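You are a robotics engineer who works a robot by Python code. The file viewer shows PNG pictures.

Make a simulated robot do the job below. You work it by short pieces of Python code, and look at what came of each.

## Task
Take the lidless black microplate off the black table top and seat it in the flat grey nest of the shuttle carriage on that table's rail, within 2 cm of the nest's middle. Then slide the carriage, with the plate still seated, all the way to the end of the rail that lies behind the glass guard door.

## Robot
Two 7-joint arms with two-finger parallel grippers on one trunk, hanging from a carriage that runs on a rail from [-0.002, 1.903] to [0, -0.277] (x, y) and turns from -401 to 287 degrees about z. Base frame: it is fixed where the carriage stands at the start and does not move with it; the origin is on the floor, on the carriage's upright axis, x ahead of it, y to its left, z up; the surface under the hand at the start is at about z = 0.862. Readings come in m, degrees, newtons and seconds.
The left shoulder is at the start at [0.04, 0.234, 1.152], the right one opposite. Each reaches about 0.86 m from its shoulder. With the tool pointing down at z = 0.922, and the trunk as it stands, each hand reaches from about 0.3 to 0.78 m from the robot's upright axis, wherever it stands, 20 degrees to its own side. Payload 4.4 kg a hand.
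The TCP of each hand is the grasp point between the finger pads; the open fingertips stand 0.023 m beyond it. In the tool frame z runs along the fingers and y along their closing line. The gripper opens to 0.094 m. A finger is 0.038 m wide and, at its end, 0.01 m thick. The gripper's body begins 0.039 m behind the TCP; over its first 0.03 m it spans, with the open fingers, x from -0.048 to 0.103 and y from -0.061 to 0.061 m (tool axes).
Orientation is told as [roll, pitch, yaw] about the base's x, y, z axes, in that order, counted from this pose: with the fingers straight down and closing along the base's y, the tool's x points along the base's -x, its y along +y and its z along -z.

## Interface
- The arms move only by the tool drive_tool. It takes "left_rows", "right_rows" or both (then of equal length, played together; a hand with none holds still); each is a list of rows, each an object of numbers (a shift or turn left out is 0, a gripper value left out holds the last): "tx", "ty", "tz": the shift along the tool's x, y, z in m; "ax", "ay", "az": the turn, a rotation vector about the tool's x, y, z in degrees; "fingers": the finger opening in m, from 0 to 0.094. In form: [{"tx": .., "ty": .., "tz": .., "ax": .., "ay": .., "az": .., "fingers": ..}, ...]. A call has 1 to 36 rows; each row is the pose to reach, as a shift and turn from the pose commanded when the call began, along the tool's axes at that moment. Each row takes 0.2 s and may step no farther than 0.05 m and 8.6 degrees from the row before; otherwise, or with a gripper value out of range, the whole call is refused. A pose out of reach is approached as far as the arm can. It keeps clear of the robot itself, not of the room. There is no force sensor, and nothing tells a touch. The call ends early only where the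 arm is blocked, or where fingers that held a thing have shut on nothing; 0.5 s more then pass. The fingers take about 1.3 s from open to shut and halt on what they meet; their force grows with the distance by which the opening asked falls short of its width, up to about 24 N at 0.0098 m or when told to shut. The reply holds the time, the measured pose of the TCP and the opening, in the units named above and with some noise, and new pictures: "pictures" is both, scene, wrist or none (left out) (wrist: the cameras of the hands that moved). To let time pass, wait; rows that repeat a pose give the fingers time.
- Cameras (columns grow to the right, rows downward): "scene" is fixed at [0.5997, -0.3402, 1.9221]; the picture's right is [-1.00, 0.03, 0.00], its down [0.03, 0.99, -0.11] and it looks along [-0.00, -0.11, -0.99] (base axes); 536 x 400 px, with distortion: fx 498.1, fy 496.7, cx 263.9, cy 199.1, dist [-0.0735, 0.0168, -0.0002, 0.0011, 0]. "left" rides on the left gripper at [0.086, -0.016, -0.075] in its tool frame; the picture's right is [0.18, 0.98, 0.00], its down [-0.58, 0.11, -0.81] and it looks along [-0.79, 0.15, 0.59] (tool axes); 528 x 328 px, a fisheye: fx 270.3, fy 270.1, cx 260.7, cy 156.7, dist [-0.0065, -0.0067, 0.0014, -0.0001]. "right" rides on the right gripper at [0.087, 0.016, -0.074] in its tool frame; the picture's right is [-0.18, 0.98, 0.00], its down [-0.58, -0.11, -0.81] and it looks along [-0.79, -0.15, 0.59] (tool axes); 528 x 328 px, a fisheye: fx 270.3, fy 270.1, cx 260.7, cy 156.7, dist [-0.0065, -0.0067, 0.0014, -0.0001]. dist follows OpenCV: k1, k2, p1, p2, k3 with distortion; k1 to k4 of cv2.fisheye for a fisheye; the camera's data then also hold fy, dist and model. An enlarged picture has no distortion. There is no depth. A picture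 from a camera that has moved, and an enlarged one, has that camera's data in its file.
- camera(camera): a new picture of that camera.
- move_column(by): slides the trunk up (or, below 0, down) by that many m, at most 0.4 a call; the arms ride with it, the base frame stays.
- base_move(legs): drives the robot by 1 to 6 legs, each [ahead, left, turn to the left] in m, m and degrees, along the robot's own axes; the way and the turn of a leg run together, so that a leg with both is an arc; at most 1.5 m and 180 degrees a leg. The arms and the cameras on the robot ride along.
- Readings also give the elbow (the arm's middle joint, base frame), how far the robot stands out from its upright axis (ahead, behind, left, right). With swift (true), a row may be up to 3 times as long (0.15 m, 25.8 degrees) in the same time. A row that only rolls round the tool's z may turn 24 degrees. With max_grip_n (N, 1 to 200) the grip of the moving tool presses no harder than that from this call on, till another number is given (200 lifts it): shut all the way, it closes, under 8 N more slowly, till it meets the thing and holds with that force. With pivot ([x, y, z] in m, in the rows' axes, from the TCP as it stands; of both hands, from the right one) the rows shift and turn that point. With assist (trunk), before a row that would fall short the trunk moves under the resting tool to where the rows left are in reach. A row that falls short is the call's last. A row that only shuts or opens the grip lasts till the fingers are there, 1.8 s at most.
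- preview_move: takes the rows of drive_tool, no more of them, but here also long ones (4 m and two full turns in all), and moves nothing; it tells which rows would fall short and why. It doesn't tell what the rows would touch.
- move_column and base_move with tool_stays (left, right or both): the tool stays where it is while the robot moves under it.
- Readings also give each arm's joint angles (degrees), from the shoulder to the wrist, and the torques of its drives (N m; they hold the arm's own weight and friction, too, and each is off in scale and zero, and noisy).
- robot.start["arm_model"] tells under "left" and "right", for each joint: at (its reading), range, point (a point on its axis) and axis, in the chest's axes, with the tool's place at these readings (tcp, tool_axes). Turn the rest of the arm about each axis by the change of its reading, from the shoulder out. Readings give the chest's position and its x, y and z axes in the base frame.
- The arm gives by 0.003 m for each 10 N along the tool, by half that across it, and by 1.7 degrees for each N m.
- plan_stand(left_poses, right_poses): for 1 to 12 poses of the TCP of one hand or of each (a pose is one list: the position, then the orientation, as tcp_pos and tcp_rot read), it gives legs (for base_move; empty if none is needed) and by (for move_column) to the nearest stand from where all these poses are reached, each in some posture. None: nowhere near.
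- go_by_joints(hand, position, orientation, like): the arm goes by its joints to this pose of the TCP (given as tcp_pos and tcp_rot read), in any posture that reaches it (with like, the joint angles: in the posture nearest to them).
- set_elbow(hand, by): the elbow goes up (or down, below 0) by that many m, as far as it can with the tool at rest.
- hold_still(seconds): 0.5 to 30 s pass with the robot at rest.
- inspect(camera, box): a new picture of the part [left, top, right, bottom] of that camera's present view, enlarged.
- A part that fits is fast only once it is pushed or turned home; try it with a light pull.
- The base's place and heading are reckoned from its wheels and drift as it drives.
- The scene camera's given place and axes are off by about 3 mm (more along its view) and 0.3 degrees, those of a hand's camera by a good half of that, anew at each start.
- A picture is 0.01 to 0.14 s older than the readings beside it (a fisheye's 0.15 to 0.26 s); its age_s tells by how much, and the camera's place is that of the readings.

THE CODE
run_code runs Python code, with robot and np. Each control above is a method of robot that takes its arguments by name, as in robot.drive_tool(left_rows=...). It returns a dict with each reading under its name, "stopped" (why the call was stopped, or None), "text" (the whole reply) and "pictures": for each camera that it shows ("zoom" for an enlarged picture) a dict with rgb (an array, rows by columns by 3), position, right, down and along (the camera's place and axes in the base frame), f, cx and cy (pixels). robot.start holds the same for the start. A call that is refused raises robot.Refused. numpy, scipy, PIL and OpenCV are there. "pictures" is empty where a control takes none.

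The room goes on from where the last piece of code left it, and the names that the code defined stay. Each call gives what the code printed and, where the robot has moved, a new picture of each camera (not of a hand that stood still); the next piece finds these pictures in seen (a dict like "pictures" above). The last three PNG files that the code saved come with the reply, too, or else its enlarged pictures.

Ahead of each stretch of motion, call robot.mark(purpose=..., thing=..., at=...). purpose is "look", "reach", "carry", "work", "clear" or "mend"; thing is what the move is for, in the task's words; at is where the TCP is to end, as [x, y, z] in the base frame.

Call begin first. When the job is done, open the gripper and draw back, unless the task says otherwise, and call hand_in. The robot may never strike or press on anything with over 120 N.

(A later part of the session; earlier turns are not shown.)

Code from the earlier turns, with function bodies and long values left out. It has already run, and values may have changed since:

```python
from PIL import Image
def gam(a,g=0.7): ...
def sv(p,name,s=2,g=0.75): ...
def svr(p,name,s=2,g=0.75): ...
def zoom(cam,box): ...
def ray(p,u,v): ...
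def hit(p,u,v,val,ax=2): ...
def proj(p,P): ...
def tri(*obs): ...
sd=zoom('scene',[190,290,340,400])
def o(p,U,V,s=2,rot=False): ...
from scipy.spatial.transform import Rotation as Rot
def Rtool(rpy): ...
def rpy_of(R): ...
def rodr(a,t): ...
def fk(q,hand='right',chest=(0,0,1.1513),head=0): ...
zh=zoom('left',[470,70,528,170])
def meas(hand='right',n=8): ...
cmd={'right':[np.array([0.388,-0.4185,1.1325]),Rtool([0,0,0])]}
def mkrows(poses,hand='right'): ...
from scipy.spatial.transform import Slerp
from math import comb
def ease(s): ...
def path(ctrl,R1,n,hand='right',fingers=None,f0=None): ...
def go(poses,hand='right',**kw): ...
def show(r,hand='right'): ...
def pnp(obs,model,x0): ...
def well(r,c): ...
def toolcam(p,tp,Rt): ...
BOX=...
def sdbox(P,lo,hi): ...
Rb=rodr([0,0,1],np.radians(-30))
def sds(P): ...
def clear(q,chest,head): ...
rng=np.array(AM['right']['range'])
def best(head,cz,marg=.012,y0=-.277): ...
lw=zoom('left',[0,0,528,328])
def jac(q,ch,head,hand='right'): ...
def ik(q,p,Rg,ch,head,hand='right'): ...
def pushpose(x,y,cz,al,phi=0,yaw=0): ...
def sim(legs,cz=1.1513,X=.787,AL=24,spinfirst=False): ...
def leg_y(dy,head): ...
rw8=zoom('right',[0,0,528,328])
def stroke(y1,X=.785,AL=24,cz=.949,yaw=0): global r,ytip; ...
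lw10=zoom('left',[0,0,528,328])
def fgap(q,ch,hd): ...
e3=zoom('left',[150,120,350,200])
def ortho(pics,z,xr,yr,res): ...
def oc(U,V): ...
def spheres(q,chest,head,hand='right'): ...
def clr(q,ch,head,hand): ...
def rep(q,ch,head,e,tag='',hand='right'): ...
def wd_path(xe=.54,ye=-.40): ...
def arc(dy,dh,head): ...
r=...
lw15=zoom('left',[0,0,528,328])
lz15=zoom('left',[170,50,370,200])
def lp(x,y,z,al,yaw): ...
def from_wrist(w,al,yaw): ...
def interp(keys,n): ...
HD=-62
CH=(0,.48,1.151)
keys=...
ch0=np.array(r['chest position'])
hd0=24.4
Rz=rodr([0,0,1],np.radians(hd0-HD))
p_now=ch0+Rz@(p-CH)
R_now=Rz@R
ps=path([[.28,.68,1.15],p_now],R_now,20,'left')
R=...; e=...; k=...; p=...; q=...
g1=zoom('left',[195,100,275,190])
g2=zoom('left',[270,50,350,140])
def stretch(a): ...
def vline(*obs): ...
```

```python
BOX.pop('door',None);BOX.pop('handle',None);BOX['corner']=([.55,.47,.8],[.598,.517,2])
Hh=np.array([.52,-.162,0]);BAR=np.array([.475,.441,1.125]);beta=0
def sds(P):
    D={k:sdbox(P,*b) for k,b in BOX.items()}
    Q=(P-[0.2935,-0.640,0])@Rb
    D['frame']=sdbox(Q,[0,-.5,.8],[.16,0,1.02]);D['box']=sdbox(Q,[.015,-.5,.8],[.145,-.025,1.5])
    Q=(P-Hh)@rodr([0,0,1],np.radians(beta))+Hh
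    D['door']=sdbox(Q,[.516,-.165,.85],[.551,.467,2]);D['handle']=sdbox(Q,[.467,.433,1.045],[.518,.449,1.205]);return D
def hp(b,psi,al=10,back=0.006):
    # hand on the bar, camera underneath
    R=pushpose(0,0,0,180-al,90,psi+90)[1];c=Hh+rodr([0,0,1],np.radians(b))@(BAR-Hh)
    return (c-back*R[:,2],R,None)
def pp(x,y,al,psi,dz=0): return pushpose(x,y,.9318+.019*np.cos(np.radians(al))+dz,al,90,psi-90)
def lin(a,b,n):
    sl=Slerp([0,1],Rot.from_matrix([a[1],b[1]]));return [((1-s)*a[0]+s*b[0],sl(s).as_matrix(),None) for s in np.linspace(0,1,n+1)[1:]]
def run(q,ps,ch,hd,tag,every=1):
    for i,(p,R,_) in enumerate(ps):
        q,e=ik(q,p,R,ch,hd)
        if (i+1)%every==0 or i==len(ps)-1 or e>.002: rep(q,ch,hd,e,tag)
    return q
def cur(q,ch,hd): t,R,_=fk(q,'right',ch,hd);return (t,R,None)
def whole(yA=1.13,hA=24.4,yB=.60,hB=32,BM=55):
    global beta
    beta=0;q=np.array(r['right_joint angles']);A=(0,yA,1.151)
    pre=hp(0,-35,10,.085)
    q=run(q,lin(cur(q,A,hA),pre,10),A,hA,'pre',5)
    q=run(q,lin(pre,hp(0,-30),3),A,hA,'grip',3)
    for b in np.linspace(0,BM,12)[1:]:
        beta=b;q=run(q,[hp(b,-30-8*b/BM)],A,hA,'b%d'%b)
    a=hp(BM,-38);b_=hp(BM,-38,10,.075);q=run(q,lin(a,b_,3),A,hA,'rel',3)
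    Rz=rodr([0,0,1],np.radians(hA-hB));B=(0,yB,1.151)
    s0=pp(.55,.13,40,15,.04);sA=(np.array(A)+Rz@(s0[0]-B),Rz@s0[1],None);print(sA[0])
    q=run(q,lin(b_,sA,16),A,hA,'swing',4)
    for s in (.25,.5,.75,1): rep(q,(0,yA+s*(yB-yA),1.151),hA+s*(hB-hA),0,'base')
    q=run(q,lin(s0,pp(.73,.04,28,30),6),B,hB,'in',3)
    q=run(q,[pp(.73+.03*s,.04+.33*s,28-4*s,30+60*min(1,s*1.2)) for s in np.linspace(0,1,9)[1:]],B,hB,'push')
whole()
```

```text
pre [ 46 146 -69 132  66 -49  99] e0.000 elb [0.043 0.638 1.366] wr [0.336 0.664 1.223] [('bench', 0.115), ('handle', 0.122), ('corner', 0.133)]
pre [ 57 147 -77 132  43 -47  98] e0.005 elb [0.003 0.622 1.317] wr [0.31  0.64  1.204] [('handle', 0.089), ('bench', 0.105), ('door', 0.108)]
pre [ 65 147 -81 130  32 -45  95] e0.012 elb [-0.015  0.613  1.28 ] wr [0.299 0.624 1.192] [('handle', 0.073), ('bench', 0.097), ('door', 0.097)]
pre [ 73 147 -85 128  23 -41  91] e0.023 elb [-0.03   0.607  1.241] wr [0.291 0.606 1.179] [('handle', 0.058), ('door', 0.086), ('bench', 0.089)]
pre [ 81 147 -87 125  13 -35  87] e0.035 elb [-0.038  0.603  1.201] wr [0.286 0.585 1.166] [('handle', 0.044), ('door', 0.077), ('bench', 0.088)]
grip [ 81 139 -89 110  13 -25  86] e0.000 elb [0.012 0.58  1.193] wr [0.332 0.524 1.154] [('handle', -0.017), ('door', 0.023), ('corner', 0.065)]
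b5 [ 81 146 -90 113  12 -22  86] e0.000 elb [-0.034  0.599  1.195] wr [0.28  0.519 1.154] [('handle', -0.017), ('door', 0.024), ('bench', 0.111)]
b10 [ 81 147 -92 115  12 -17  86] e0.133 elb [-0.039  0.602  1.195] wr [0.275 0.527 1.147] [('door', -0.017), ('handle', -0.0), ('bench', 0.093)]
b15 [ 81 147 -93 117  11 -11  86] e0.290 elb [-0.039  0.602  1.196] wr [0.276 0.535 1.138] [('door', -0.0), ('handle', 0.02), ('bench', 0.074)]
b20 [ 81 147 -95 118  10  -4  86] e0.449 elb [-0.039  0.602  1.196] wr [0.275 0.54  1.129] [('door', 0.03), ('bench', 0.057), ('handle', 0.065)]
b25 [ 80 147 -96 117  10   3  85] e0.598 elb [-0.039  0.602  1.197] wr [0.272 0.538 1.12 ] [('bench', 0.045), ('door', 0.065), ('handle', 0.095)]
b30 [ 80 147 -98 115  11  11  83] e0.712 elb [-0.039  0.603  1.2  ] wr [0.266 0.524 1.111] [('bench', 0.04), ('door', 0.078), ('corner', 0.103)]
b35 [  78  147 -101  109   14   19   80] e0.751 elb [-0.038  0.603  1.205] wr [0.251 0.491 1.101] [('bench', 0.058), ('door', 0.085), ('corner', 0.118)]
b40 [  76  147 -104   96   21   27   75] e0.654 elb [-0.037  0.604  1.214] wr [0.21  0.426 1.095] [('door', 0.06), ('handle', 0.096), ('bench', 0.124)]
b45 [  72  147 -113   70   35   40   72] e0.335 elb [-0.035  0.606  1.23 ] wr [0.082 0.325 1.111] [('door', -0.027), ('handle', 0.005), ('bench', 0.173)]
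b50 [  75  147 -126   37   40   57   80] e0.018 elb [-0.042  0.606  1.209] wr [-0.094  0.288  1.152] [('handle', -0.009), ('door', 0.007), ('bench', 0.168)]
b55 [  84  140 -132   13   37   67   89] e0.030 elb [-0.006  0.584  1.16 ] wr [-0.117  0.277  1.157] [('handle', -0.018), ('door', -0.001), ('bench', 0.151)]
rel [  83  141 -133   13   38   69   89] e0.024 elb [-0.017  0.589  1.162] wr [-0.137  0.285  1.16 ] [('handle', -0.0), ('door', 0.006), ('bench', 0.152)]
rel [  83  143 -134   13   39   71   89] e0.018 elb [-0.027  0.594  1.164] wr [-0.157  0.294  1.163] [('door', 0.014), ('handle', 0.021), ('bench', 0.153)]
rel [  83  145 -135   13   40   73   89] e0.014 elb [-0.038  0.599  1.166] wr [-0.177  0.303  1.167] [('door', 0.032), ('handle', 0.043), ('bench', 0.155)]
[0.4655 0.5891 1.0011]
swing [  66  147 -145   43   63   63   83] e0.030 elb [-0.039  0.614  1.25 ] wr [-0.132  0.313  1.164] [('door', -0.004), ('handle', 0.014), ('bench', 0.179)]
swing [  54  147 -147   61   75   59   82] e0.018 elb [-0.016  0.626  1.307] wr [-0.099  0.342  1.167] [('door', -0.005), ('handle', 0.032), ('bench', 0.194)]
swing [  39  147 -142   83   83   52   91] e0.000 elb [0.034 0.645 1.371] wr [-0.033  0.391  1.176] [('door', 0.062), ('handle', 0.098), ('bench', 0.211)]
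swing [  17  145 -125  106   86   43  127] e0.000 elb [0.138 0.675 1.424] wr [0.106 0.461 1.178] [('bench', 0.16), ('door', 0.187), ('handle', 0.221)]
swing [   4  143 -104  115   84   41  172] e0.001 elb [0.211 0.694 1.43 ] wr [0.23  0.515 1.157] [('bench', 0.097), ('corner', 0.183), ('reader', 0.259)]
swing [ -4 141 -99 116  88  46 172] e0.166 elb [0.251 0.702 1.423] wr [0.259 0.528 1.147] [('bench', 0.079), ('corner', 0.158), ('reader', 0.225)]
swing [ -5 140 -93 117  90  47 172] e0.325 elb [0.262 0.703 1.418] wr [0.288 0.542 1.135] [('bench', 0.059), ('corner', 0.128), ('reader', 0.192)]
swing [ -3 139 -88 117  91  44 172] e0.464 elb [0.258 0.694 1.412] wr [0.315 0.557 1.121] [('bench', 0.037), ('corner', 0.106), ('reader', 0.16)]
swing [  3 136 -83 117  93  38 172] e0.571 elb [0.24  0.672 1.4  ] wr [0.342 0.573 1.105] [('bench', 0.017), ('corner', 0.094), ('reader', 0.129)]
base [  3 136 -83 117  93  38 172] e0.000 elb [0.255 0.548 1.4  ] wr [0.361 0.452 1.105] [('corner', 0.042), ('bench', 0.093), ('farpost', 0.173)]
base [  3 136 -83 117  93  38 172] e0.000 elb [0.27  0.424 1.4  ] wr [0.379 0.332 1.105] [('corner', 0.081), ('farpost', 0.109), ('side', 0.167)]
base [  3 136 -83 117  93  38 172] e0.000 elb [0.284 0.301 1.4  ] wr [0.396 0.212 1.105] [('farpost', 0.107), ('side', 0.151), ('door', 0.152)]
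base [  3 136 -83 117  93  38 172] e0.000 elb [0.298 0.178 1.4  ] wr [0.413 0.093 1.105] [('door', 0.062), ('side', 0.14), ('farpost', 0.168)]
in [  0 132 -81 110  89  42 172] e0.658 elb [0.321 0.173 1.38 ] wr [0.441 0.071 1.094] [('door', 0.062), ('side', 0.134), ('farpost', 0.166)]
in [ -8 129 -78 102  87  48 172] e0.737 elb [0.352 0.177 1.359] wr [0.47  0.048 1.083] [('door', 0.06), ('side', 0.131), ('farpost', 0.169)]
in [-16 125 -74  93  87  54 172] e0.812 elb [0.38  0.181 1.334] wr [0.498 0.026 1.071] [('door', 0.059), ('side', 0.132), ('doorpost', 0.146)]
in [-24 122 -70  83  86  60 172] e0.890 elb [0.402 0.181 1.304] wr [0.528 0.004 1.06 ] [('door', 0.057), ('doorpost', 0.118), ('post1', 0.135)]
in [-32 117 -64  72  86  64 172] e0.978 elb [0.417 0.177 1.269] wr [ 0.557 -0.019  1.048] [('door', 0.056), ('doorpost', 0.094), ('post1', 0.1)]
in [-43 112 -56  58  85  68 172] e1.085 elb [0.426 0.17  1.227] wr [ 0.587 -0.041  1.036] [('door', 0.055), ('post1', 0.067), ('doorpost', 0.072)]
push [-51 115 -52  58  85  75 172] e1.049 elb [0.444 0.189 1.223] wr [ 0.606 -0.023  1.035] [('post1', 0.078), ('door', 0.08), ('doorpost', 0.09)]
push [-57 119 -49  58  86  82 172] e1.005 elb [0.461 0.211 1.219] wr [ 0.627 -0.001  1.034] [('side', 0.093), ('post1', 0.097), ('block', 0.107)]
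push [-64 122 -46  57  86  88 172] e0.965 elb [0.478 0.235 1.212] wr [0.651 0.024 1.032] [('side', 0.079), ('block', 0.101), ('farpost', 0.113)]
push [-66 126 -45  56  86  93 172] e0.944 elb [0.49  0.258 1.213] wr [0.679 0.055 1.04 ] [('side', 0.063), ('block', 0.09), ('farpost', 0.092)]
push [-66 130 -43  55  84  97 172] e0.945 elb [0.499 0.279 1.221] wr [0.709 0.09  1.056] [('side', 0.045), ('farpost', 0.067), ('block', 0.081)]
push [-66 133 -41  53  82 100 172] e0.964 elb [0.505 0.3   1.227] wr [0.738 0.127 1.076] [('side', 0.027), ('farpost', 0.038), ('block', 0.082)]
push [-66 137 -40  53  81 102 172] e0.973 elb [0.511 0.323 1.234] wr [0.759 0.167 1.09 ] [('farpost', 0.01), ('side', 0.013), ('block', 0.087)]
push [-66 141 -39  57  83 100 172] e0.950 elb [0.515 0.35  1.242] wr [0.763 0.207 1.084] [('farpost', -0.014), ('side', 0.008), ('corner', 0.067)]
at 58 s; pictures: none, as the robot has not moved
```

```python
def whole(yA=1.08,hA=3,yB=.64,hB=50,BM=50,AL=30):
    global beta
    beta=0;q=np.array(r['right_joint angles']);A=(0,yA,1.151)
    for s in (.25,.5,.75,1): rep(q,(0,.13+s*(yA-.13),1.151),24.4+s*(hA-24.4),0,'base')
    pre=hp(0,-30,AL,.075)
    q=run(q,lin(cur(q,A,hA),pre,10),A,hA,'pre',5)
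    q=run(q,lin(pre,hp(0,-30,AL),3),A,hA,'grip',3)
    for b in np.linspace(0,BM,11)[1:]:
        beta=b;p,R,_=hp(b,-30-10*b/BM,AL);q,e=ik(q,p,R,A,hA)
        if b%10==0: rep(q,A,hA,e,'b%d'%b)
    a=hp(BM,-40,AL);b_=(a[0]+.07*np.array([-np.cos(np.radians(40)),np.sin(np.radians(40)),0]),a[1],None);q=run(q,lin(a,b_,3),A,hA,'rel',3)
    Rz=rodr([0,0,1],np.radians(hA-hB));B=(0,yB,1.151)
    s0=pp(.66,.05,35,25,.05);sA=(np.array(A)+Rz@(s0[0]-B),Rz@s0[1],None);print(sA[0])
    m=lin(b_,sA,2)[0];m=(m[0]+[0,.1,0],m[1],None)
    q=run(q,lin(b_,m,8)+lin(m,sA,8),A,hA,'swing',2)
    for s in np.linspace(0,1,7)[1:]: rep(q,(0,yA+s*(yB-yA),1.151),hA+s*(hB-hA),0,'base')
    q=run(q,lin(s0,pp(.73,.04,28,30),6),B,hB,'in',3)
    q=run(q,[pp(.73+.03*s,.04+.33*s,28-4*s,30+60*min(1,s*1.2)) for s in np.linspace(0,1,9)[1:]],B,hB,'push')
    beta=0
whole()
```

```text
base [ 40 136 -59 125 114 -64  98] e0.000 elb [ 0.067 -0.155  1.352] wr [ 0.366 -0.116  1.224] [('door', 0.091), ('doorpost', 0.132), ('post1', 0.212)]
base [ 40 136 -59 125 114 -64  98] e0.000 elb [0.018 0.079 1.352] wr [0.319 0.09  1.224] [('door', 0.139), ('side', 0.264), ('handle', 0.268)]
base [ 40 136 -59 125 114 -64  98] e0.000 elb [-0.031  0.317  1.352] wr [0.269 0.3   1.224] [('handle', 0.159), ('door', 0.188), ('bench', 0.227)]
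base [ 40 136 -59 125 114 -64  98] e0.000 elb [-0.08   0.559  1.352] wr [0.218 0.514 1.224] [('bench', 0.102), ('handle', 0.199), ('door', 0.244)]
pre [ 36 131 -46 127  84 -56  90] e0.000 elb [-0.049  0.546  1.35 ] wr [0.263 0.557 1.25 ] [('handle', 0.132), ('bench', 0.155), ('door', 0.17)]
pre [ 36 123 -43 121  51 -40  76] e0.000 elb [-0.021  0.518  1.315] wr [0.297 0.544 1.243] [('handle', 0.028), ('door', 0.073), ('corner', 0.107)]
grip [ 30 113 -39 111  48 -40  73] e0.000 elb [0.029 0.493 1.273] wr [0.349 0.514 1.209] [('handle', -0.019), ('door', 0.021), ('corner', 0.063)]
b10 [ 42 128 -59 121  43 -30  81] e0.000 elb [-0.06   0.53   1.316] wr [0.248 0.501 1.209] [('handle', -0.019), ('door', 0.022), ('bench', 0.138)]
b20 [ 49 141 -73 122  42 -17  78] e0.000 elb [-0.13   0.577  1.337] wr [0.151 0.471 1.209] [('handle', -0.019), ('door', 0.024), ('bench', 0.159)]
b30 [ 47 147 -84 115  42   0  75] e0.031 elb [-0.152  0.607  1.355] wr [0.07  0.423 1.201] [('handle', -0.017), ('door', 0.015), ('bench', 0.19)]
b40 [ 44 147 -95 101  42  17  76] e0.030 elb [-0.142  0.607  1.364] wr [-0.008  0.359  1.2  ] [('handle', -0.014), ('door', 0.006), ('bench', 0.243)]
b50 [  43  141 -104   79   40   33   82] e0.000 elb [-0.123  0.579  1.346] wr [-0.082  0.285  1.209] [('handle', -0.019), ('door', 0.004), ('bench', 0.236)]
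rel [  42  147 -110   86   47   37   73] e0.025 elb [-0.143  0.609  1.365] wr [-0.129  0.326  1.201] [('door', 0.034), ('handle', 0.034), ('bench', 0.244)]
[0.0012 0.202  1.0106]
swing [  37  147 -112   89   55   39   77] e0.010 elb [-0.124  0.61   1.383] wr [-0.129  0.338  1.202] [('door', 0.038), ('handle', 0.044), ('bench', 0.246)]
swing [  33  147 -114   92   60   41   84] e0.002 elb [-0.11   0.611  1.393] wr [-0.128  0.348  1.201] [('door', 0.04), ('handle', 0.051), ('bench', 0.247)]
swing [  29  147 -116   96   64   42  101] e0.000 elb [-0.091  0.611  1.405] wr [-0.122  0.364  1.193] [('door', 0.046), ('handle', 0.063), ('bench', 0.247)]
swing [  25  146 -117  100   67   45  119] e0.000 elb [-0.073  0.608  1.412] wr [-0.118  0.378  1.184] [('door', 0.056), ('handle', 0.074), ('bench', 0.247)]
swing [  22  145 -119  103   69   48  137] e0.000 elb [-0.057  0.603  1.414] wr [-0.117  0.391  1.173] [('door', 0.069), ('handle', 0.089), ('bench', 0.246)]
swing [  20  138 -120   95   70   54  162] e0.000 elb [-0.037  0.572  1.39 ] wr [-0.117  0.354  1.159] [('door', 0.047), ('handle', 0.067), ('bench', 0.236)]
swing [  13  132 -122   90   76   63  172] e0.008 elb [-0.001  0.548  1.371] wr [-0.117  0.336  1.151] [('door', 0.035), ('handle', 0.054), ('bench', 0.227)]
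swing [   4  125 -124   86   84   73  172] e0.202 elb [0.037 0.525 1.342] wr [-0.118  0.318  1.143] [('door', 0.025), ('handle', 0.043), ('bench', 0.215)]
swing [   2  121 -125   81   87   78  172] e0.419 elb [0.047 0.512 1.32 ] wr [-0.119  0.3    1.134] [('door', 0.016), ('handle', 0.035), ('bench', 0.208)]
swing [   2  117 -127   76   89   80  172] e0.640 elb [0.047 0.503 1.3  ] wr [-0.12   0.284  1.124] [('door', 0.013), ('handle', 0.029), ('bench', 0.202)]
swing [   4  114 -129   71   90   81  172] e0.861 elb [0.042 0.496 1.282] wr [-0.121  0.268  1.114] [('door', 0.017), ('handle', 0.026), ('bench', 0.198)]
swing [   7  112 -132   66   91   82  172] e1.084 elb [0.035 0.49  1.264] wr [-0.122  0.252  1.104] [('handle', 0.026), ('door', 0.027), ('bench', 0.194)]
base [   7  112 -132   66   91   82  172] e0.000 elb [0.115 0.427 1.264] wr [-0.008  0.17   1.104] [('door', -0.03), ('handle', -0.019), ('bench', 0.181)]
base [   7  112 -132   66   91   82  172] e0.000 elb [0.193 0.375 1.264] wr [0.106 0.103 1.104] [('door', -0.039), ('handle', 0.047), ('bench', 0.177)]
base [   7  112 -132   66   91   82  172] e0.000 elb [0.267 0.333 1.264] wr [0.218 0.052 1.104] [('door', -0.041), ('handle', 0.146), ('bench', 0.178)]
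base [   7  112 -132   66   91   82  172] e0.000 elb [0.337 0.301 1.264] wr [0.326 0.016 1.104] [('door', -0.068), ('bench', 0.187), ('doorpost', 0.189)]
base [   7  112 -132   66   91   82  172] e0.000 elb [0.4   0.278 1.264] wr [ 0.428 -0.005  1.104] [('door', -0.022), ('doorpost', 0.138), ('side', 0.16)]
base [   7  112 -132   66   91   82  172] e0.000 elb [0.455 0.263 1.264] wr [ 0.522 -0.014  1.104] [('door', 0.032), ('doorpost', 0.102), ('side', 0.113)]
in [  11  110 -134   62   91   82  172] e1.103 elb [0.455 0.257 1.25 ] wr [ 0.533 -0.019  1.093] [('door', 0.035), ('doorpost', 0.095), ('side', 0.113)]
in [  15  108 -136   58   92   82  172] e1.125 elb [0.455 0.252 1.235] wr [ 0.544 -0.023  1.082] [('door', 0.038), ('doorpost', 0.09), ('post1', 0.104)]
in [  20  105 -141   53   93   83  172] e1.152 elb [0.454 0.247 1.217] wr [ 0.555 -0.028  1.07 ] [('door', 0.042), ('doorpost', 0.085), ('post1', 0.094)]
in [  27  103 -147   48   94   83  172] e1.180 elb [0.454 0.242 1.198] wr [ 0.567 -0.031  1.058] [('door', 0.048), ('doorpost', 0.082), ('post1', 0.085)]
in [  33  102 -147   45   94   80  172] e1.174 elb [0.454 0.241 1.187] wr [ 0.586 -0.02   1.04 ] [('door', 0.068), ('post1', 0.087), ('doorpost', 0.093)]
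in [  38  101 -147   43   95   78  172] e1.170 elb [0.456 0.241 1.176] wr [ 0.606 -0.008  1.027] [('block', 0.088), ('door', 0.09), ('post1', 0.092)]
push [  35   99 -147   40   90   85  172] e1.162 elb [0.462 0.246 1.17 ] wr [ 0.616 -0.007  1.031] [('post1', 0.092), ('block', 0.096), ('door', 0.097)]
push [  27   98 -141   39   84   91  172] e1.120 elb [0.468 0.252 1.168] wr [ 0.628 -0.     1.035] [('post1', 0.098), ('block', 0.105), ('side', 0.108)]
push [  18   99 -125   41   75   93  172] e1.060 elb [0.475 0.26  1.174] wr [0.651 0.023 1.033] [('side', 0.097), ('block', 0.1), ('farpost', 0.107)]
push [   7   99 -108   42   67   95  172] e1.010 elb [0.484 0.269 1.18 ] wr [0.677 0.052 1.031] [('side', 0.085), ('farpost', 0.091), ('block', 0.095)]
push [ -5  99 -90  43  59  97 172] e0.972 elb [0.494 0.281 1.182] wr [0.705 0.084 1.03 ] [('farpost', 0.07), ('side', 0.073), ('block', 0.086)]
push [-21 100 -71  43  53  99 172] e0.943 elb [0.506 0.297 1.181] wr [0.735 0.12  1.028] [('farpost', 0.042), ('side', 0.065), ('block', 0.066)]
push [-42 104 -54  45  57 102 172] e0.877 elb [0.525 0.326 1.187] wr [0.756 0.16  1.026] [('farpost', 0.004), ('side', 0.049), ('block', 0.052)]
push [-60 113 -53  54  73 106 172] e0.772 elb [0.552 0.383 1.198] wr [0.76  0.2   1.024] [('farpost', -0.032), ('side', 0.028), ('corner', 0.029)]
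at 58 s; pictures: none, as the robot has not moved
```

```python
def swivel(q,z,ch,hd):
    p,R,_=cur(q,ch,hd)
    for _ in range(200):
        ez=fk(q,'right',ch,hd)[2][3][2]
        if abs(ez-z)<.003:break
        n=np.linalg.svd(jac(q,ch,hd)[2])[2][-1]
        if (fk(q+n,'right',ch,hd)[2][3][2]-ez)*(z-ez)<0:n=-n
        q,e=ik(q+n,p,R,ch,hd)
    return q
def bez(a,c,b,n,ez=False):
    sl=Slerp([0,1],Rot.from_matrix([a[1],b[1]]));P=np.array([a[0],*c,b[0]]);k=len(P)-1;out=[]
    for s in np.linspace(0,1,n+1)[1:]:
        u=ease(s) if ez else s
        out.append((sum(comb(k,j)*u**j*(1-u)**(k-j)*P[j] for j in range(k+1)),sl(s).as_matrix(),None))
    return out
def whole(yA=1.05,hA=0,yB=.64,hB=38,BM=52,AL=25,ez=1.15):
    global beta
    beta=0;q=np.array(r['right_joint angles']);A=(0,yA,1.151)
    q=swivel(q,ez,A,hA);rep(q,A,hA,0,'elbow')
    pre=hp(0,-30,AL,.075)
    q=run(q,lin(cur(q,A,hA),pre,10),A,hA,'pre',5)
    q=run(q,lin(pre,hp(0,-30,AL),3),A,hA,'grip',3)
    for i,b in enumerate(np.linspace(0,BM,11)[1:]):
        beta=b;p,R,_=hp(b,-30,AL);q,e=ik(q,p,R,A,hA)
        if i%2: rep(q,A,hA,e,'b%d'%b)
    a=hp(BM,-30,AL);b_=(a[0]+.07*np.array([-np.cos(np.radians(30)),np.sin(np.radians(30)),0]),a[1],None);q=run(q,lin(a,b_,3),A,hA,'rel',3)
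    Rz=rodr([0,0,1],np.radians(hA-hB));B=(0,yB,1.151)
    s0=pp(.62,.10,35,20,.05);sA=(np.array(A)+Rz@(s0[0]-B),Rz@s0[1],None);print(b_[0],sA[0])
    q=run(q,bez(b_,[b_[0]+[0,.14,0],sA[0]+[-.10,.12,.04]],sA,22),A,hA,'swing',2)
    for s in np.linspace(0,1,7)[1:]: rep(q,(0,yA+s*(yB-yA),1.151),hA+s*(hB-hA),0,'base')
    q=run(q,lin(s0,pp(.73,.04,28,30),6),B,hB,'in',3)
    q=run(q,[pp(.73+.03*s,.04+.33*s,28-4*s,30+60*min(1,s*1.2)) for s in np.linspace(0,1,9)[1:]],B,hB,'push')
    beta=0
whole()
```

```text
elbow [  92  122  -78  125   97 -102  108] e0.000 elb [-0.131  0.481  1.151] wr [0.188 0.474 1.224] [('bench', 0.13), ('handle', 0.221), ('door', 0.269)]
pre [ 92 110 -73 131  69 -92  87] e0.000 elb [-0.058  0.453  1.156] wr [0.243 0.544 1.243] [('handle', 0.14), ('bench', 0.147), ('door', 0.182)]
pre [ 90 103 -76 127  43 -64  63] e0.000 elb [-0.014  0.444  1.158] wr [0.289 0.548 1.225] [('handle', 0.031), ('door', 0.076), ('corner', 0.11)]
grip [ 88  97 -80 116  39 -57  63] e0.000 elb [0.028 0.44  1.157] wr [0.343 0.517 1.196] [('handle', -0.018), ('door', 0.022), ('corner', 0.064)]
b10 [ 88 115 -80 126  44 -51  59] e0.000 elb [-0.088  0.462  1.161] wr [0.235 0.499 1.196] [('handle', -0.018), ('door', 0.023), ('bench', 0.134)]
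b20 [ 85 133 -80 128  57 -37  45] e0.000 elb [-0.189  0.519  1.174] wr [0.132 0.462 1.196] [('handle', -0.018), ('door', 0.024), ('bench', 0.16)]
b31 [ 77 145 -83 119  89 -20  12] e0.000 elb [-0.241  0.576  1.221] wr [0.037 0.407 1.196] [('handle', -0.018), ('door', 0.025), ('bench', 0.211)]
b41 [ 92 146 -82 102 112 -37 -24] e0.000 elb [-0.254  0.582  1.144] wr [-0.046  0.335  1.196] [('handle', -0.018), ('door', 0.022), ('bench', 0.215)]
b52 [ 99 139 -79  77 120 -52 -44] e0.000 elb [-0.222  0.549  1.117] wr [-0.115  0.25   1.196] [('handle', -0.018), ('door', 0.014), ('bench', 0.203)]
rel [101 147 -76  81 120 -58 -46] e0.006 elb [-0.254  0.586  1.102] wr [-0.173  0.284  1.197] [('handle', 0.038), ('door', 0.046), ('bench', 0.206)]
[-0.0482  0.2115  1.1275] [0.1382 0.2486 1.0106]
swing [107 147 -72  86 111 -63 -32] e0.031 elb [-0.247  0.587  1.071] wr [-0.16   0.3    1.201] [('door', 0.031), ('handle', 0.039), ('bench', 0.198)]
swing [117 147 -67  90  99 -72 -18] e0.016 elb [-0.231  0.587  1.026] wr [-0.164  0.32   1.201] [('door', 0.04), ('handle', 0.054), ('bench', 0.186)]
swing [124 147 -65  94  92 -79  -7] e0.004 elb [-0.216  0.588  0.996] wr [-0.164  0.337  1.199] [('door', 0.049), ('handle', 0.066), ('bench', 0.176)]
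swing [128 147 -63  98  88 -84   3] e0.001 elb [-0.203  0.588  0.977] wr [-0.16   0.351  1.198] [('door', 0.055), ('handle', 0.073), ('bench', 0.17)]
swing [135 147 -63 104  83 -90  21] e0.001 elb [-0.183  0.588  0.951] wr [-0.148  0.373  1.195] [('door', 0.062), ('handle', 0.083), ('bench', 0.16)]
swing [139 147 -63 108  80 -95  39] e0.000 elb [-0.165  0.588  0.933] wr [-0.134  0.387  1.189] [('door', 0.064), ('handle', 0.09), ('bench', 0.153)]
swing [143 147 -66 111  78 -98  56] e0.000 elb [-0.15   0.588  0.92 ] wr [-0.117  0.394  1.181] [('door', 0.062), ('handle', 0.093), ('bench', 0.147)]
swing [ 146  147  -69  112   76 -100   73] e0.000 elb [-0.137  0.587  0.911] wr [-0.098  0.393  1.172] [('door', 0.059), ('handle', 0.093), ('bench', 0.142)]
swing [ 149  146  -72  112   74 -100   88] e0.000 elb [-0.122  0.584  0.904] wr [-0.078  0.385  1.16 ] [('door', 0.054), ('handle', 0.091), ('bench', 0.137)]
swing [ 152  145  -76  110   72 -100  103] e0.000 elb [-0.103  0.578  0.898] wr [-0.057  0.371  1.147] [('door', 0.037), ('handle', 0.071), ('bench', 0.132)]
swing [156 144 -80 106  70 -99 116] e0.000 elb [-0.082  0.569  0.895] wr [-0.034  0.35   1.133] [('door', 0.012), ('handle', 0.049), ('bench', 0.126)]
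swing [160 141 -84 101  67 -98 129] e0.000 elb [-0.057  0.558  0.896] wr [-0.012  0.322  1.118] [('door', -0.007), ('handle', 0.028), ('bench', 0.116)]
swing [164 138 -88  93  65 -96 141] e0.000 elb [-0.031  0.543  0.902] wr [0.012 0.29  1.104] [('door', -0.024), ('handle', 0.009), ('bench', 0.101)]
base [164 138 -88  93  65 -96 141] e0.000 elb [0.026 0.475 0.902] wr [0.096 0.227 1.104] [('door', -0.037), ('handle', 0.0), ('bench', 0.06)]
base [164 138 -88  93  65 -96 141] e0.000 elb [0.081 0.412 0.902] wr [0.178 0.174 1.104] [('door', -0.028), ('bench', 0.05), ('handle', 0.079)]
base [164 138 -88  93  65 -96 141] e0.000 elb [0.136 0.356 0.902] wr [0.259 0.13  1.104] [('door', -0.014), ('bench', 0.071), ('handle', 0.123)]
base [164 138 -88  93  65 -96 141] e0.000 elb [0.189 0.306 0.902] wr [0.336 0.095 1.104] [('door', 0.006), ('bench', 0.1), ('handle', 0.161)]
base [164 138 -88  93  65 -96 141] e0.000 elb [0.24  0.261 0.902] wr [0.409 0.067 1.104] [('door', 0.03), ('side', 0.123), ('bench', 0.135)]
base [164 138 -88  93  65 -96 141] e0.000 elb [0.288 0.222 0.902] wr [0.478 0.048 1.104] [('door', 0.057), ('side', 0.086), ('bench', 0.173)]
in [167 132 -91  73  68 -90 127] e0.000 elb [0.323 0.213 0.931] wr [0.532 0.003 1.07 ] [('door', 0.055), ('side', 0.106), ('doorpost', 0.117)]
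in [170 119 -96  43  75 -83 108] e0.000 elb [0.367 0.196 0.997] wr [ 0.589 -0.042  1.035] [('door', 0.054), ('post1', 0.066), ('doorpost', 0.071)]
push [ 170  120 -102   45   82  -87  106] e0.000 elb [0.369 0.199 0.993] wr [ 0.606 -0.022  1.034] [('post1', 0.079), ('door', 0.08), ('doorpost', 0.091)]
push [ 170  119 -109   46   89  -90  103] e0.000 elb [0.372 0.201 0.994] wr [0.627 0.    1.033] [('post1', 0.098), ('door', 0.106), ('block', 0.108)]
push [ 170  118 -118   46   98  -92  101] e0.000 elb [0.378 0.202 0.999] wr [0.651 0.025 1.031] [('block', 0.103), ('door', 0.11), ('post1', 0.123)]
push [ 170  115 -129   46  108  -93   97] e0.000 elb [0.387 0.202 1.012] wr [0.677 0.053 1.03 ] [('block', 0.086), ('farpost', 0.113), ('door', 0.116)]
push [ 170  110 -145   44  123  -92   91] e0.000 elb [0.4   0.202 1.035] wr [0.706 0.085 1.029] [('block', 0.07), ('farpost', 0.083), ('stuff', 0.123)]
push [ 170  107 -147   43  132  -94   86] e0.153 elb [0.408 0.199 1.057] wr [0.714 0.085 1.059] [('farpost', 0.08), ('block', 0.082), ('side', 0.093)]
push [ 170  102 -147   49  146  -91   81] e0.415 elb [0.415 0.198 1.085] wr [0.729 0.115 1.12 ] [('side', 0.012), ('farpost', 0.068), ('door', 0.13)]
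push [ 117   84 -147   51  164  -80   67] e0.282 elb [0.455 0.228 1.155] wr [0.763 0.2   1.051] [('farpost', 0.026), ('block', 0.042), ('side', 0.087)]
at 58 s; pictures: none, as the robot has not moved
```

```python
def plan(yA,hA,yB,hB,BM,AL,ez,tA,psA,verbose=False,q0=None):
    global beta
    sc={'clear':1,'err':0,'lim':99,'jump':0};st={'q':np.array(r['right_joint angles'] if q0 is None else q0)}
    def chk(ch,hd,e,tag,skip=()):
        q=st['q'];c=clr(q,ch,hd,'right');m=min(v for k,v in c.items() if k not in skip)
        if m<sc['clear']:sc['clear']=round(m,3);sc['where']=tag
        sc['err']=round(max(sc['err'],e),3);l=np.minimum(q-rng[:,0],rng[:,1]-q)
        if l.min()<sc['lim']:sc['lim']=round(float(l.min()));sc['lj']=(int(l.argmin())+1,tag)
        if verbose:rep(q,ch,hd,e,tag)
    def R_(ps,ch,hd,tag,skip=()):
        for p,R,_ in ps:
            q,e=ik(st['q'],p,R,ch,hd);sc['jump']=round(max(sc['jump'],float(np.abs(q-st['q'])[:6].max())));st['q']=q;chk(ch,hd,float(e),tag,skip)
    beta=0;A=(0,yA,1.151);B=(0,yB,1.151)
    st['q']=swivel(st['q'],ez,A,hA)
    pre=hp(0,-30,AL,.085);R_(lin(cur(st['q'],A,hA),pre,6),A,hA,'pre');R_(lin(pre,hp(0,-30,AL),2),A,hA,'grip',('door','handle'))
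    for b in np.linspace(0,BM,9)[1:]: beta=b;R_([hp(b,-30-5*b/BM,AL)],A,hA,'b%d'%b,('door','handle'))
    a=hp(BM,-35,AL);b_=(a[0]+.065*np.array([-np.cos(np.radians(35)),np.sin(np.radians(35)),0]),a[1],None);R_([b_],A,hA,'rel',('handle',))
    sA=pp(*tA,40,psA,.12)
    mid=(np.array([.07,.36,1.12]),pushpose(0,0,0,60,0,psA-90)[1]@rodr([0,0,1],0),None)
    R_(bez(b_,[b_[0]+[-.01,.13,0],sA[0]+[-.12,.10,0]],sA,12),A,hA,'swing')
    for y,h in [(yA+s*.25*(yB-yA),hA+s*.55*(hB-hA)) for s in(.33,.66,1)]+[(yA+(.25+.75*s)*(yB-yA),hA+(.55+.45*s)*(hB-hA)) for s in(.25,.5,.75,1)]: chk((0,y,1.151),h,0,'base')
    R_(lin(cur(st['q'],B,hB),pp(.73,.04,28,30),6),B,hB,'in')
    R_([pp(.73+.03*s,.04+.33*s,28-4*s,30+60*min(1,s*1.2)) for s in np.linspace(0,1,9)[1:]],B,hB,'push')
    beta=0;return sc
import time;t0=time.time()
for hA,yA in((-15,1.02),(-25,.98)):
  for hB,yB in((35,.64),(55,.58)):
    for ez in (1.15,1.2):
      print(hA,hB,ez,plan(yA,hA,yB,hB,50,25,ez,(.2,.36),-45))
print(time.time()-t0)
```

```text
-15 35 1.15 {'clear': -0.069, 'err': 1.806, 'lim': 0, 'jump': 33, 'where': 'in', 'lj': (7, 'in')}
-15 35 1.2 {'clear': -0.063, 'err': 0.095, 'lim': 0, 'jump': 27, 'where': 'in', 'lj': (2, 'swing')}
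-15 55 1.15 {'clear': -0.062, 'err': 0.0, 'lim': 2, 'jump': 29, 'where': 'base', 'lj': (2, 'swing')}
-15 55 1.2 {'clear': -0.062, 'err': 0.095, 'lim': 0, 'jump': 26, 'where': 'base', 'lj': (2, 'swing')}
-25 35 1.15 {'clear': -0.038, 'err': 0.008, 'lim': 0, 'jump': 31, 'where': 'base', 'lj': (4, 'swing')}
-25 35 1.2 {'clear': -0.038, 'err': 0.008, 'lim': 0, 'jump': 31, 'where': 'base', 'lj': (4, 'swing')}
-25 55 1.15 {'clear': -0.05, 'err': 0.008, 'lim': 0, 'jump': 30, 'where': 'in', 'lj': (4, 'swing')}
-25 55 1.2 {'clear': -0.05, 'err': 0.008, 'lim': 0, 'jump': 30, 'where': 'in', 'lj': (4, 'swing')}
7.091027021408081
at 58 s; pictures: none, as the robot has not moved
```

```python
def plan2(yA,hA,yB,hB,BM,AL,ez,PE=-40,mp=False):
    global beta
    beta=0;A=(0,yA,1.151);B=(0,yB,1.151)
    q=swivel(np.array(r['right_joint angles']),ez,A,hA);rep(q,A,hA,0,'elbow')
    pre=hp(0,-30,AL,.085);q=run(q,lin(cur(q,A,hA),pre,8),A,hA,'pre',4);q=run(q,lin(pre,hp(0,-30,AL),2),A,hA,'grip',2)
    for i,b in enumerate(np.linspace(0,BM,11)[1:]):
        beta=b;p,R,_=hp(b,-30+(PE+30)*b/BM,AL);q,e=ik(q,p,R,A,hA)
        if i%2: rep(q,A,hA,e,'b%d'%b)
    a=hp(BM,PE,AL);b_=(a[0]-.055*np.array([np.cos(np.radians(PE)),np.sin(np.radians(PE)),0]),a[1],None);q=run(q,lin(a,b_,3),A,hA,'rel',3)
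    if mp:
        hs=list(range(int(hA),66,4));print('     ',' '.join('%4d'%h for h in hs))
        for y in np.arange(yA+.2,.55,-.05): print('%5.2f'%y,' '.join('%4d'%(1000*min(clr(q,(0,y,1.151),h,'right').values())) for h in hs))
    q=run(q,lin(cur(q,B,hB),pp(.70,.03,28,30,.04),18),B,hB,'in',3)
    q=run(q,[pp(.73+.03*s,.04+.33*s,28-4*s,30+60*min(1,s*1.2)) for s in np.linspace(0,1,17)],B,hB,'push',2)
    beta=0
plan2(1.10,0,.64,52,50,25,1.15,mp=True)
```

```text
elbow [  92  122  -78  125   97 -102  108] e0.000 elb [-0.131  0.531  1.151] wr [0.188 0.524 1.224] [('bench', 0.096), ('handle', 0.231), ('door', 0.274)]
pre [ 92 111 -74 128  69 -90  83] e0.000 elb [-0.068  0.506  1.155] wr [0.239 0.571 1.245] [('bench', 0.149), ('handle', 0.155), ('door', 0.193)]
pre [ 92 106 -77 121  47 -58  55] e0.000 elb [-0.033  0.497  1.156] wr [0.281 0.553 1.229] [('handle', 0.04), ('door', 0.084), ('corner', 0.118)]
grip [ 89  98 -82 108  43 -50  56] e0.000 elb [0.02  0.49  1.156] wr [0.343 0.517 1.196] [('handle', -0.018), ('door', 0.022), ('corner', 0.064)]
b10 [ 89 114 -82 118  47 -47  53] e0.000 elb [-0.083  0.511  1.157] wr [0.242 0.505 1.196] [('handle', -0.018), ('door', 0.023), ('bench', 0.132)]
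b20 [ 88 129 -81 120  57 -39  43] e0.000 elb [-0.17   0.554  1.164] wr [0.145 0.474 1.196] [('handle', -0.018), ('door', 0.024), ('bench', 0.153)]
b30 [ 82 140 -82 113  77 -27  22] e0.000 elb [-0.222  0.599  1.191] wr [0.056 0.427 1.196] [('handle', -0.018), ('door', 0.026), ('bench', 0.194)]
b40 [ 89 142 -83  98 101 -31 -11] e0.000 elb [-0.235  0.61   1.161] wr [-0.022  0.365  1.196] [('handle', -0.018), ('door', 0.017), ('bench', 0.215)]
b50 [ 97 136 -80  76 111 -44 -32] e0.000 elb [-0.209  0.585  1.128] wr [-0.088  0.289  1.196] [('handle', -0.018), ('door', 0.007), ('bench', 0.202)]
rel [ 97 144 -79  82 112 -45 -33] e0.000 elb [-0.244  0.621  1.12 ] wr [-0.13   0.324  1.196] [('handle', 0.026), ('door', 0.034), ('bench', 0.208)]
         0    4    8   12   16   20   24   28   32   36   40   44   48   52   56   60   64
 1.30  155  144  144  134  120  114  108  102   83   66   65   18  -25  -66  -74  -80  -56
 1.25  111   94   94  107  140  143  133  122   77   30   34   34   24  -17  -62  -70  -56
 1.20   72   45   45   61   98  130  140  136   79   26   -5  -14   19   32  -12  -50  -56
 1.15   40   -4    0   17   55   87  131  136  101   40  -13  -17  -30    4   22  -10  -35
 1.10   26  -13  -22  -21    9   49   92  136  126   81   32  -12  -40  -33  -10  -10  -30
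 1.05   19  -18  -28  -43  -29   11   54  100  134  109   59    5  -35  -45  -60  -17  -30
 1.00   27  -25  -33  -49  -68  -27   16   62  109  111   60   17   14  -22  -40  -43  -20
 0.95   49   14   -5  -35  -32  -65  -21   23   68   96   68   14   -6  -18    5  -30  -44
 0.90   87   56   31   -2  -31  -39  -60  -14   26   48   69   39  -11  -20  -31    2  -10
 0.85  125  102   65   25  -14  -34  -50  -52  -12    1   28   59   34   -8  -40  -25  -10
 0.80  167  126   86   47   10  -29  -37  -51  -50  -38   -9   21   48   11  -35  -43  -59
 0.75  156  139  103   66   32    0  -28  -37  -64  -74  -47  -17   15   16    9  -23  -38
 0.70  115  100   84   61   38   11  -15  -37  -44  -68  -64  -55  -23   10    9  -11  -22
 0.65   80   62   46   31   12  -13  -36  -48  -50  -43  -58  -61  -61  -28    6  -11  -22
 0.60   48   29   12   -3  -17  -37  -53  -33  -53  -42  -56  -49  -59  -66  -31  -11  -22
in [ 93 143 -83  79 117 -45  -8] e0.000 elb [0.231 0.152 1.138] wr [0.538 0.049 1.185] [('door', -0.034), ('side', 0.032), ('handle', 0.123)]
in [ 91 142 -86  74 125 -47  13] e0.000 elb [0.242 0.153 1.15 ] wr [0.545 0.032 1.172] [('door', -0.026), ('side', 0.044), ('handle', 0.132)]
in [ 89 139 -90  67 134 -51  33] e0.000 elb [0.258 0.155 1.154] wr [0.552 0.011 1.155] [('door', -0.015), ('side', 0.057), ('doorpost', 0.124)]
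in [ 90 136 -94  59 142 -55  52] e0.000 elb [0.278 0.158 1.15 ] wr [ 0.557 -0.011  1.133] [('door', 0.0), ('side', 0.069), ('doorpost', 0.102)]
in [ 92 133 -99  49 151 -61  72] e0.000 elb [0.3   0.163 1.139] wr [ 0.559 -0.033  1.106] [('door', 0.018), ('side', 0.073), ('doorpost', 0.08)]
in [  96  129 -104   39  159  -66   92] e0.000 elb [0.323 0.17  1.123] wr [ 0.559 -0.052  1.076] [('door', 0.026), ('doorpost', 0.061), ('post1', 0.073)]
push [ 104  123 -111   32  157  -69   88] e0.000 elb [0.364 0.189 1.096] wr [ 0.597 -0.032  1.035] [('door', 0.066), ('post1', 0.072), ('doorpost', 0.081)]
push [ 105  123 -111   36  157  -73   86] e0.000 elb [0.367 0.191 1.096] wr [ 0.616 -0.011  1.033] [('door', 0.083), ('post1', 0.088), ('doorpost', 0.103)]
push [ 105  121 -112   39  157  -77   83] e0.000 elb [0.375 0.195 1.096] wr [0.639 0.012 1.032] [('door', 0.091), ('block', 0.106), ('post1', 0.11)]
push [ 106  119 -113   41  156  -82   81] e0.000 elb [0.388 0.201 1.095] wr [0.664 0.039 1.031] [('block', 0.095), ('door', 0.104), ('farpost', 0.13)]
push [ 108  116 -115   42  156  -86   79] e0.000 elb [0.404 0.211 1.095] wr [0.691 0.069 1.029] [('block', 0.078), ('farpost', 0.097), ('door', 0.122)]
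push [ 110  113 -119   42  156  -90   76] e0.000 elb [0.424 0.224 1.095] wr [0.72  0.102 1.028] [('block', 0.062), ('farpost', 0.071), ('stuff', 0.115)]
push [ 114  108 -124   42  157  -95   74] e0.000 elb [0.447 0.241 1.097] wr [0.75  0.14  1.027] [('block', 0.046), ('farpost', 0.055), ('stuff', 0.099)]
push [ 113  109 -123   50  156  -89   76] e0.000 elb [0.445 0.239 1.097] wr [0.758 0.181 1.025] [('farpost', 0.028), ('block', 0.04), ('stuff', 0.094)]
push [ 113  109 -123   54  156  -86   78] e0.000 elb [0.443 0.238 1.097] wr [0.76  0.201 1.024] [('farpost', 0.022), ('block', 0.038), ('stuff', 0.092)]
at 58 s; pictures: none, as the robot has not moved
```

```python
print('tube',tri(o(lw,243,487,2.2,True),o(lw15,289,500,2.2,True)),'bottle',tri(o(lw,319,480,2.2,True),o(lw15,362,489,2.2,True)),'spray',tri(o(lw,252,431,2.2,True),o(lw15,291,435,2.2,True)))
beta=50;B=(0,.64,1.151);hB=52
q2,e=ik([96,129,-104,39,159,-66,92],*pp(.70,.035,28,25,.05)[:2],B,hB);rep(q2,B,hB,e)
hs=list(range(-8,60,4));print('     ',' '.join('%4d'%h for h in hs))
for y in np.arange(1.35,.55,-.05): print('%5.2f'%y,' '.join('%4d'%(1000*min(clr(q2,(0,y,1.151),h,'right').values())) for h in hs))
beta=0
cmd['left']=[np.array(r['left_tcp_pos']),Rtool(r['left_tcp_rot'])]
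psl=path([cmd['left'][0]+[-.07,0.0,0]],cmd['left'][1],4,'left')
print(robot.preview_move(left_rows=mkrows(psl,'left'))['text'])
```

```text
tube (array([0.4721, 1.2866, 1.0144]), [0.0001, 0.0001]) bottle (array([0.6869, 1.4493, 0.957 ]), [0.0001, 0.0001]) spray (array([0.6551, 1.8187, 1.1012]), [0.0002, 0.0002])
 [  92  134 -103   50  159  -56   97] e0.000 elb [0.295 0.162 1.136] wr [ 0.552 -0.034  1.085] [('door', 0.014), ('doorpost', 0.079), ('side', 0.083)]
        -8   -4    0    4    8   12   16   20   24   28   32   36   40   44   48   52   56
 1.35  232  216  183  155  136  109   92   83   71   59   49   27   23   23    1  -40  -74
 1.30  232  196  144  108   90   82  104  124  110   93   75   38   16    8   23    9  -35
 1.25  227  166  111   64   45   33   60   78  119  115   96   37  -15  -26  -10    6   12
 1.20  209  145   83   29    4  -13   12   35   81  120  118   55   -2  -33  -33  -43   -2
 1.15  194  132   73   13  -28  -30  -35   -2   43   92  119   96   47   -5  -34  -53  -52
 1.10  187  125   65   21  -16  -34  -54  -41    4   53  104  120   68   32   -8  -25  -48
 1.05  192  136   85   25  -20  -24  -36  -59  -33   15   66  119   67   17   -1   -2   -9
 1.00  206  150   97   51   21   11  -28  -45  -67  -22   28   81   80   18  -20  -40  -13
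 0.95  218  169  125   90   67   22  -23  -38  -43  -61  -10   43   98   51    0  -27  -36
 0.90  233  198  163  128   79   30  -14  -42  -50  -50  -48    5   60   97   50   -9  -33
 0.85  238  214  169  123   77   31  -14  -46  -56  -51  -52  -33   21   78   83   36   -8
 0.80  208  186  159  124   82   39   -2  -37  -58  -64  -52  -67  -16   40   83   82   41
 0.75  167  150  127  101   72   41    2  -36  -59  -47  -73  -53  -54    2   60   82   82
 0.70  130  111   94   74   46   20   -4  -38  -58  -42  -48  -71  -49  -36   22   60   82
 0.65   98   78   59   41   21    1  -22  -46  -55  -47  -45  -57  -65  -64  -16   21   59
 0.60   71   49   28    9   -7  -23  -36  -55  -43  -48  -46  -56  -53  -62  -54  -16   21
every row is in reach
at 58 s; pictures: scene
```

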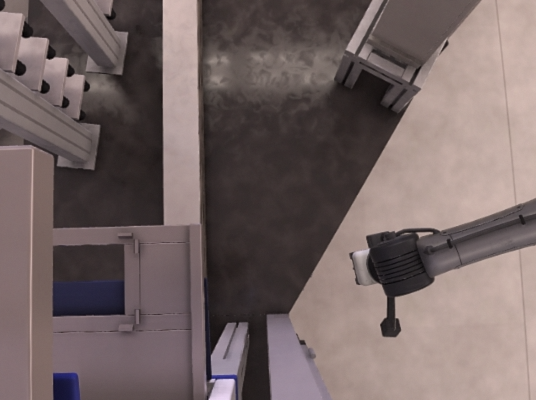

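```python
robot.mark(purpose='reach',thing='handle of the glass guard door',at=[0.47,0.444,1.127])
r=go(psl,'left');print(r['left_elbow'])
r=robot.base_move(legs=[arc(.998,-24.6,24.6)]);print(r['text'])
rw16=zoom('right',[0,0,528,328]); svr(rw16,'a.png',2.2)
lw16=zoom('left',[0,0,528,328]); svr(lw16,'b.png',2.2)
```

```text
stopped: None t 59.8
  left_tcp_pos [0.3401, 0.3112, 1.1905]
  left_tcp_rot [-0.1, -0.2, 24.4]
  left_width 0.0939
  left_joint angles [105.2, 20.4, -72.5, 110.7, 112.1, -105.4, 95.6]
  left_joint torques [18.51, 1.32, 10.24, -5.18, 0.05, -0.1, 0.01]
  left_elbow [0.2119, 0.5967, 1.2539]
  robot x, y, heading [-0.0014, 0.1327, 24.6]
  chest position [-0.0, 0.1305, 1.1505]
[0.2119, 0.5967, 1.2539]
time_s: 65.2
left_tcp_pos: [0.3822, 1.1368, 1.1909]
left_tcp_rot: [0.0, 0.0, 2.4]
left_width: 0.0939
left_joint angles: [105.1, 20.4, -72.5, 110.7, 112.1, -105.5, 95.6]
left_joint torques: [18.89, 1.52, 10.34, -3.74, -0.04, 0.1, 0.1]
left_elbow: [0.367, 1.4475, 1.252]
right_tcp_pos: [0.2104, 0.525, 1.0611]
right_tcp_rot: [0.1, -0.4, -101.3]
right_width: 0.0001
right_joint angles: [39.8, 135.6, -59.4, 125.2, 113.7, -64.5, 97.6]
right_joint torques: [-1.01, 12.5, 6.36, -4.1, -0.08, 0.18, -0.03]
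right_elbow: [-0.0855, 0.5728, 1.3519]
trunk travel left (down, up): [-0.287, 0.483]
robot x, y, heading: [-0.0019, 1.0947, 2.3]
stands out: [0.466, 0.183, 0.405, 0.628]
chest position: [-0.0011, 1.0954, 1.151]
chest axes: [[0.9991, 0.0426, -0.0002], [-0.0426, 0.9991, 0.0002], [0.0002, -0.0002, 1.0]]
cut short: leg 1
at 65 s; pictures: scene, right, left, a.png, b.png
```

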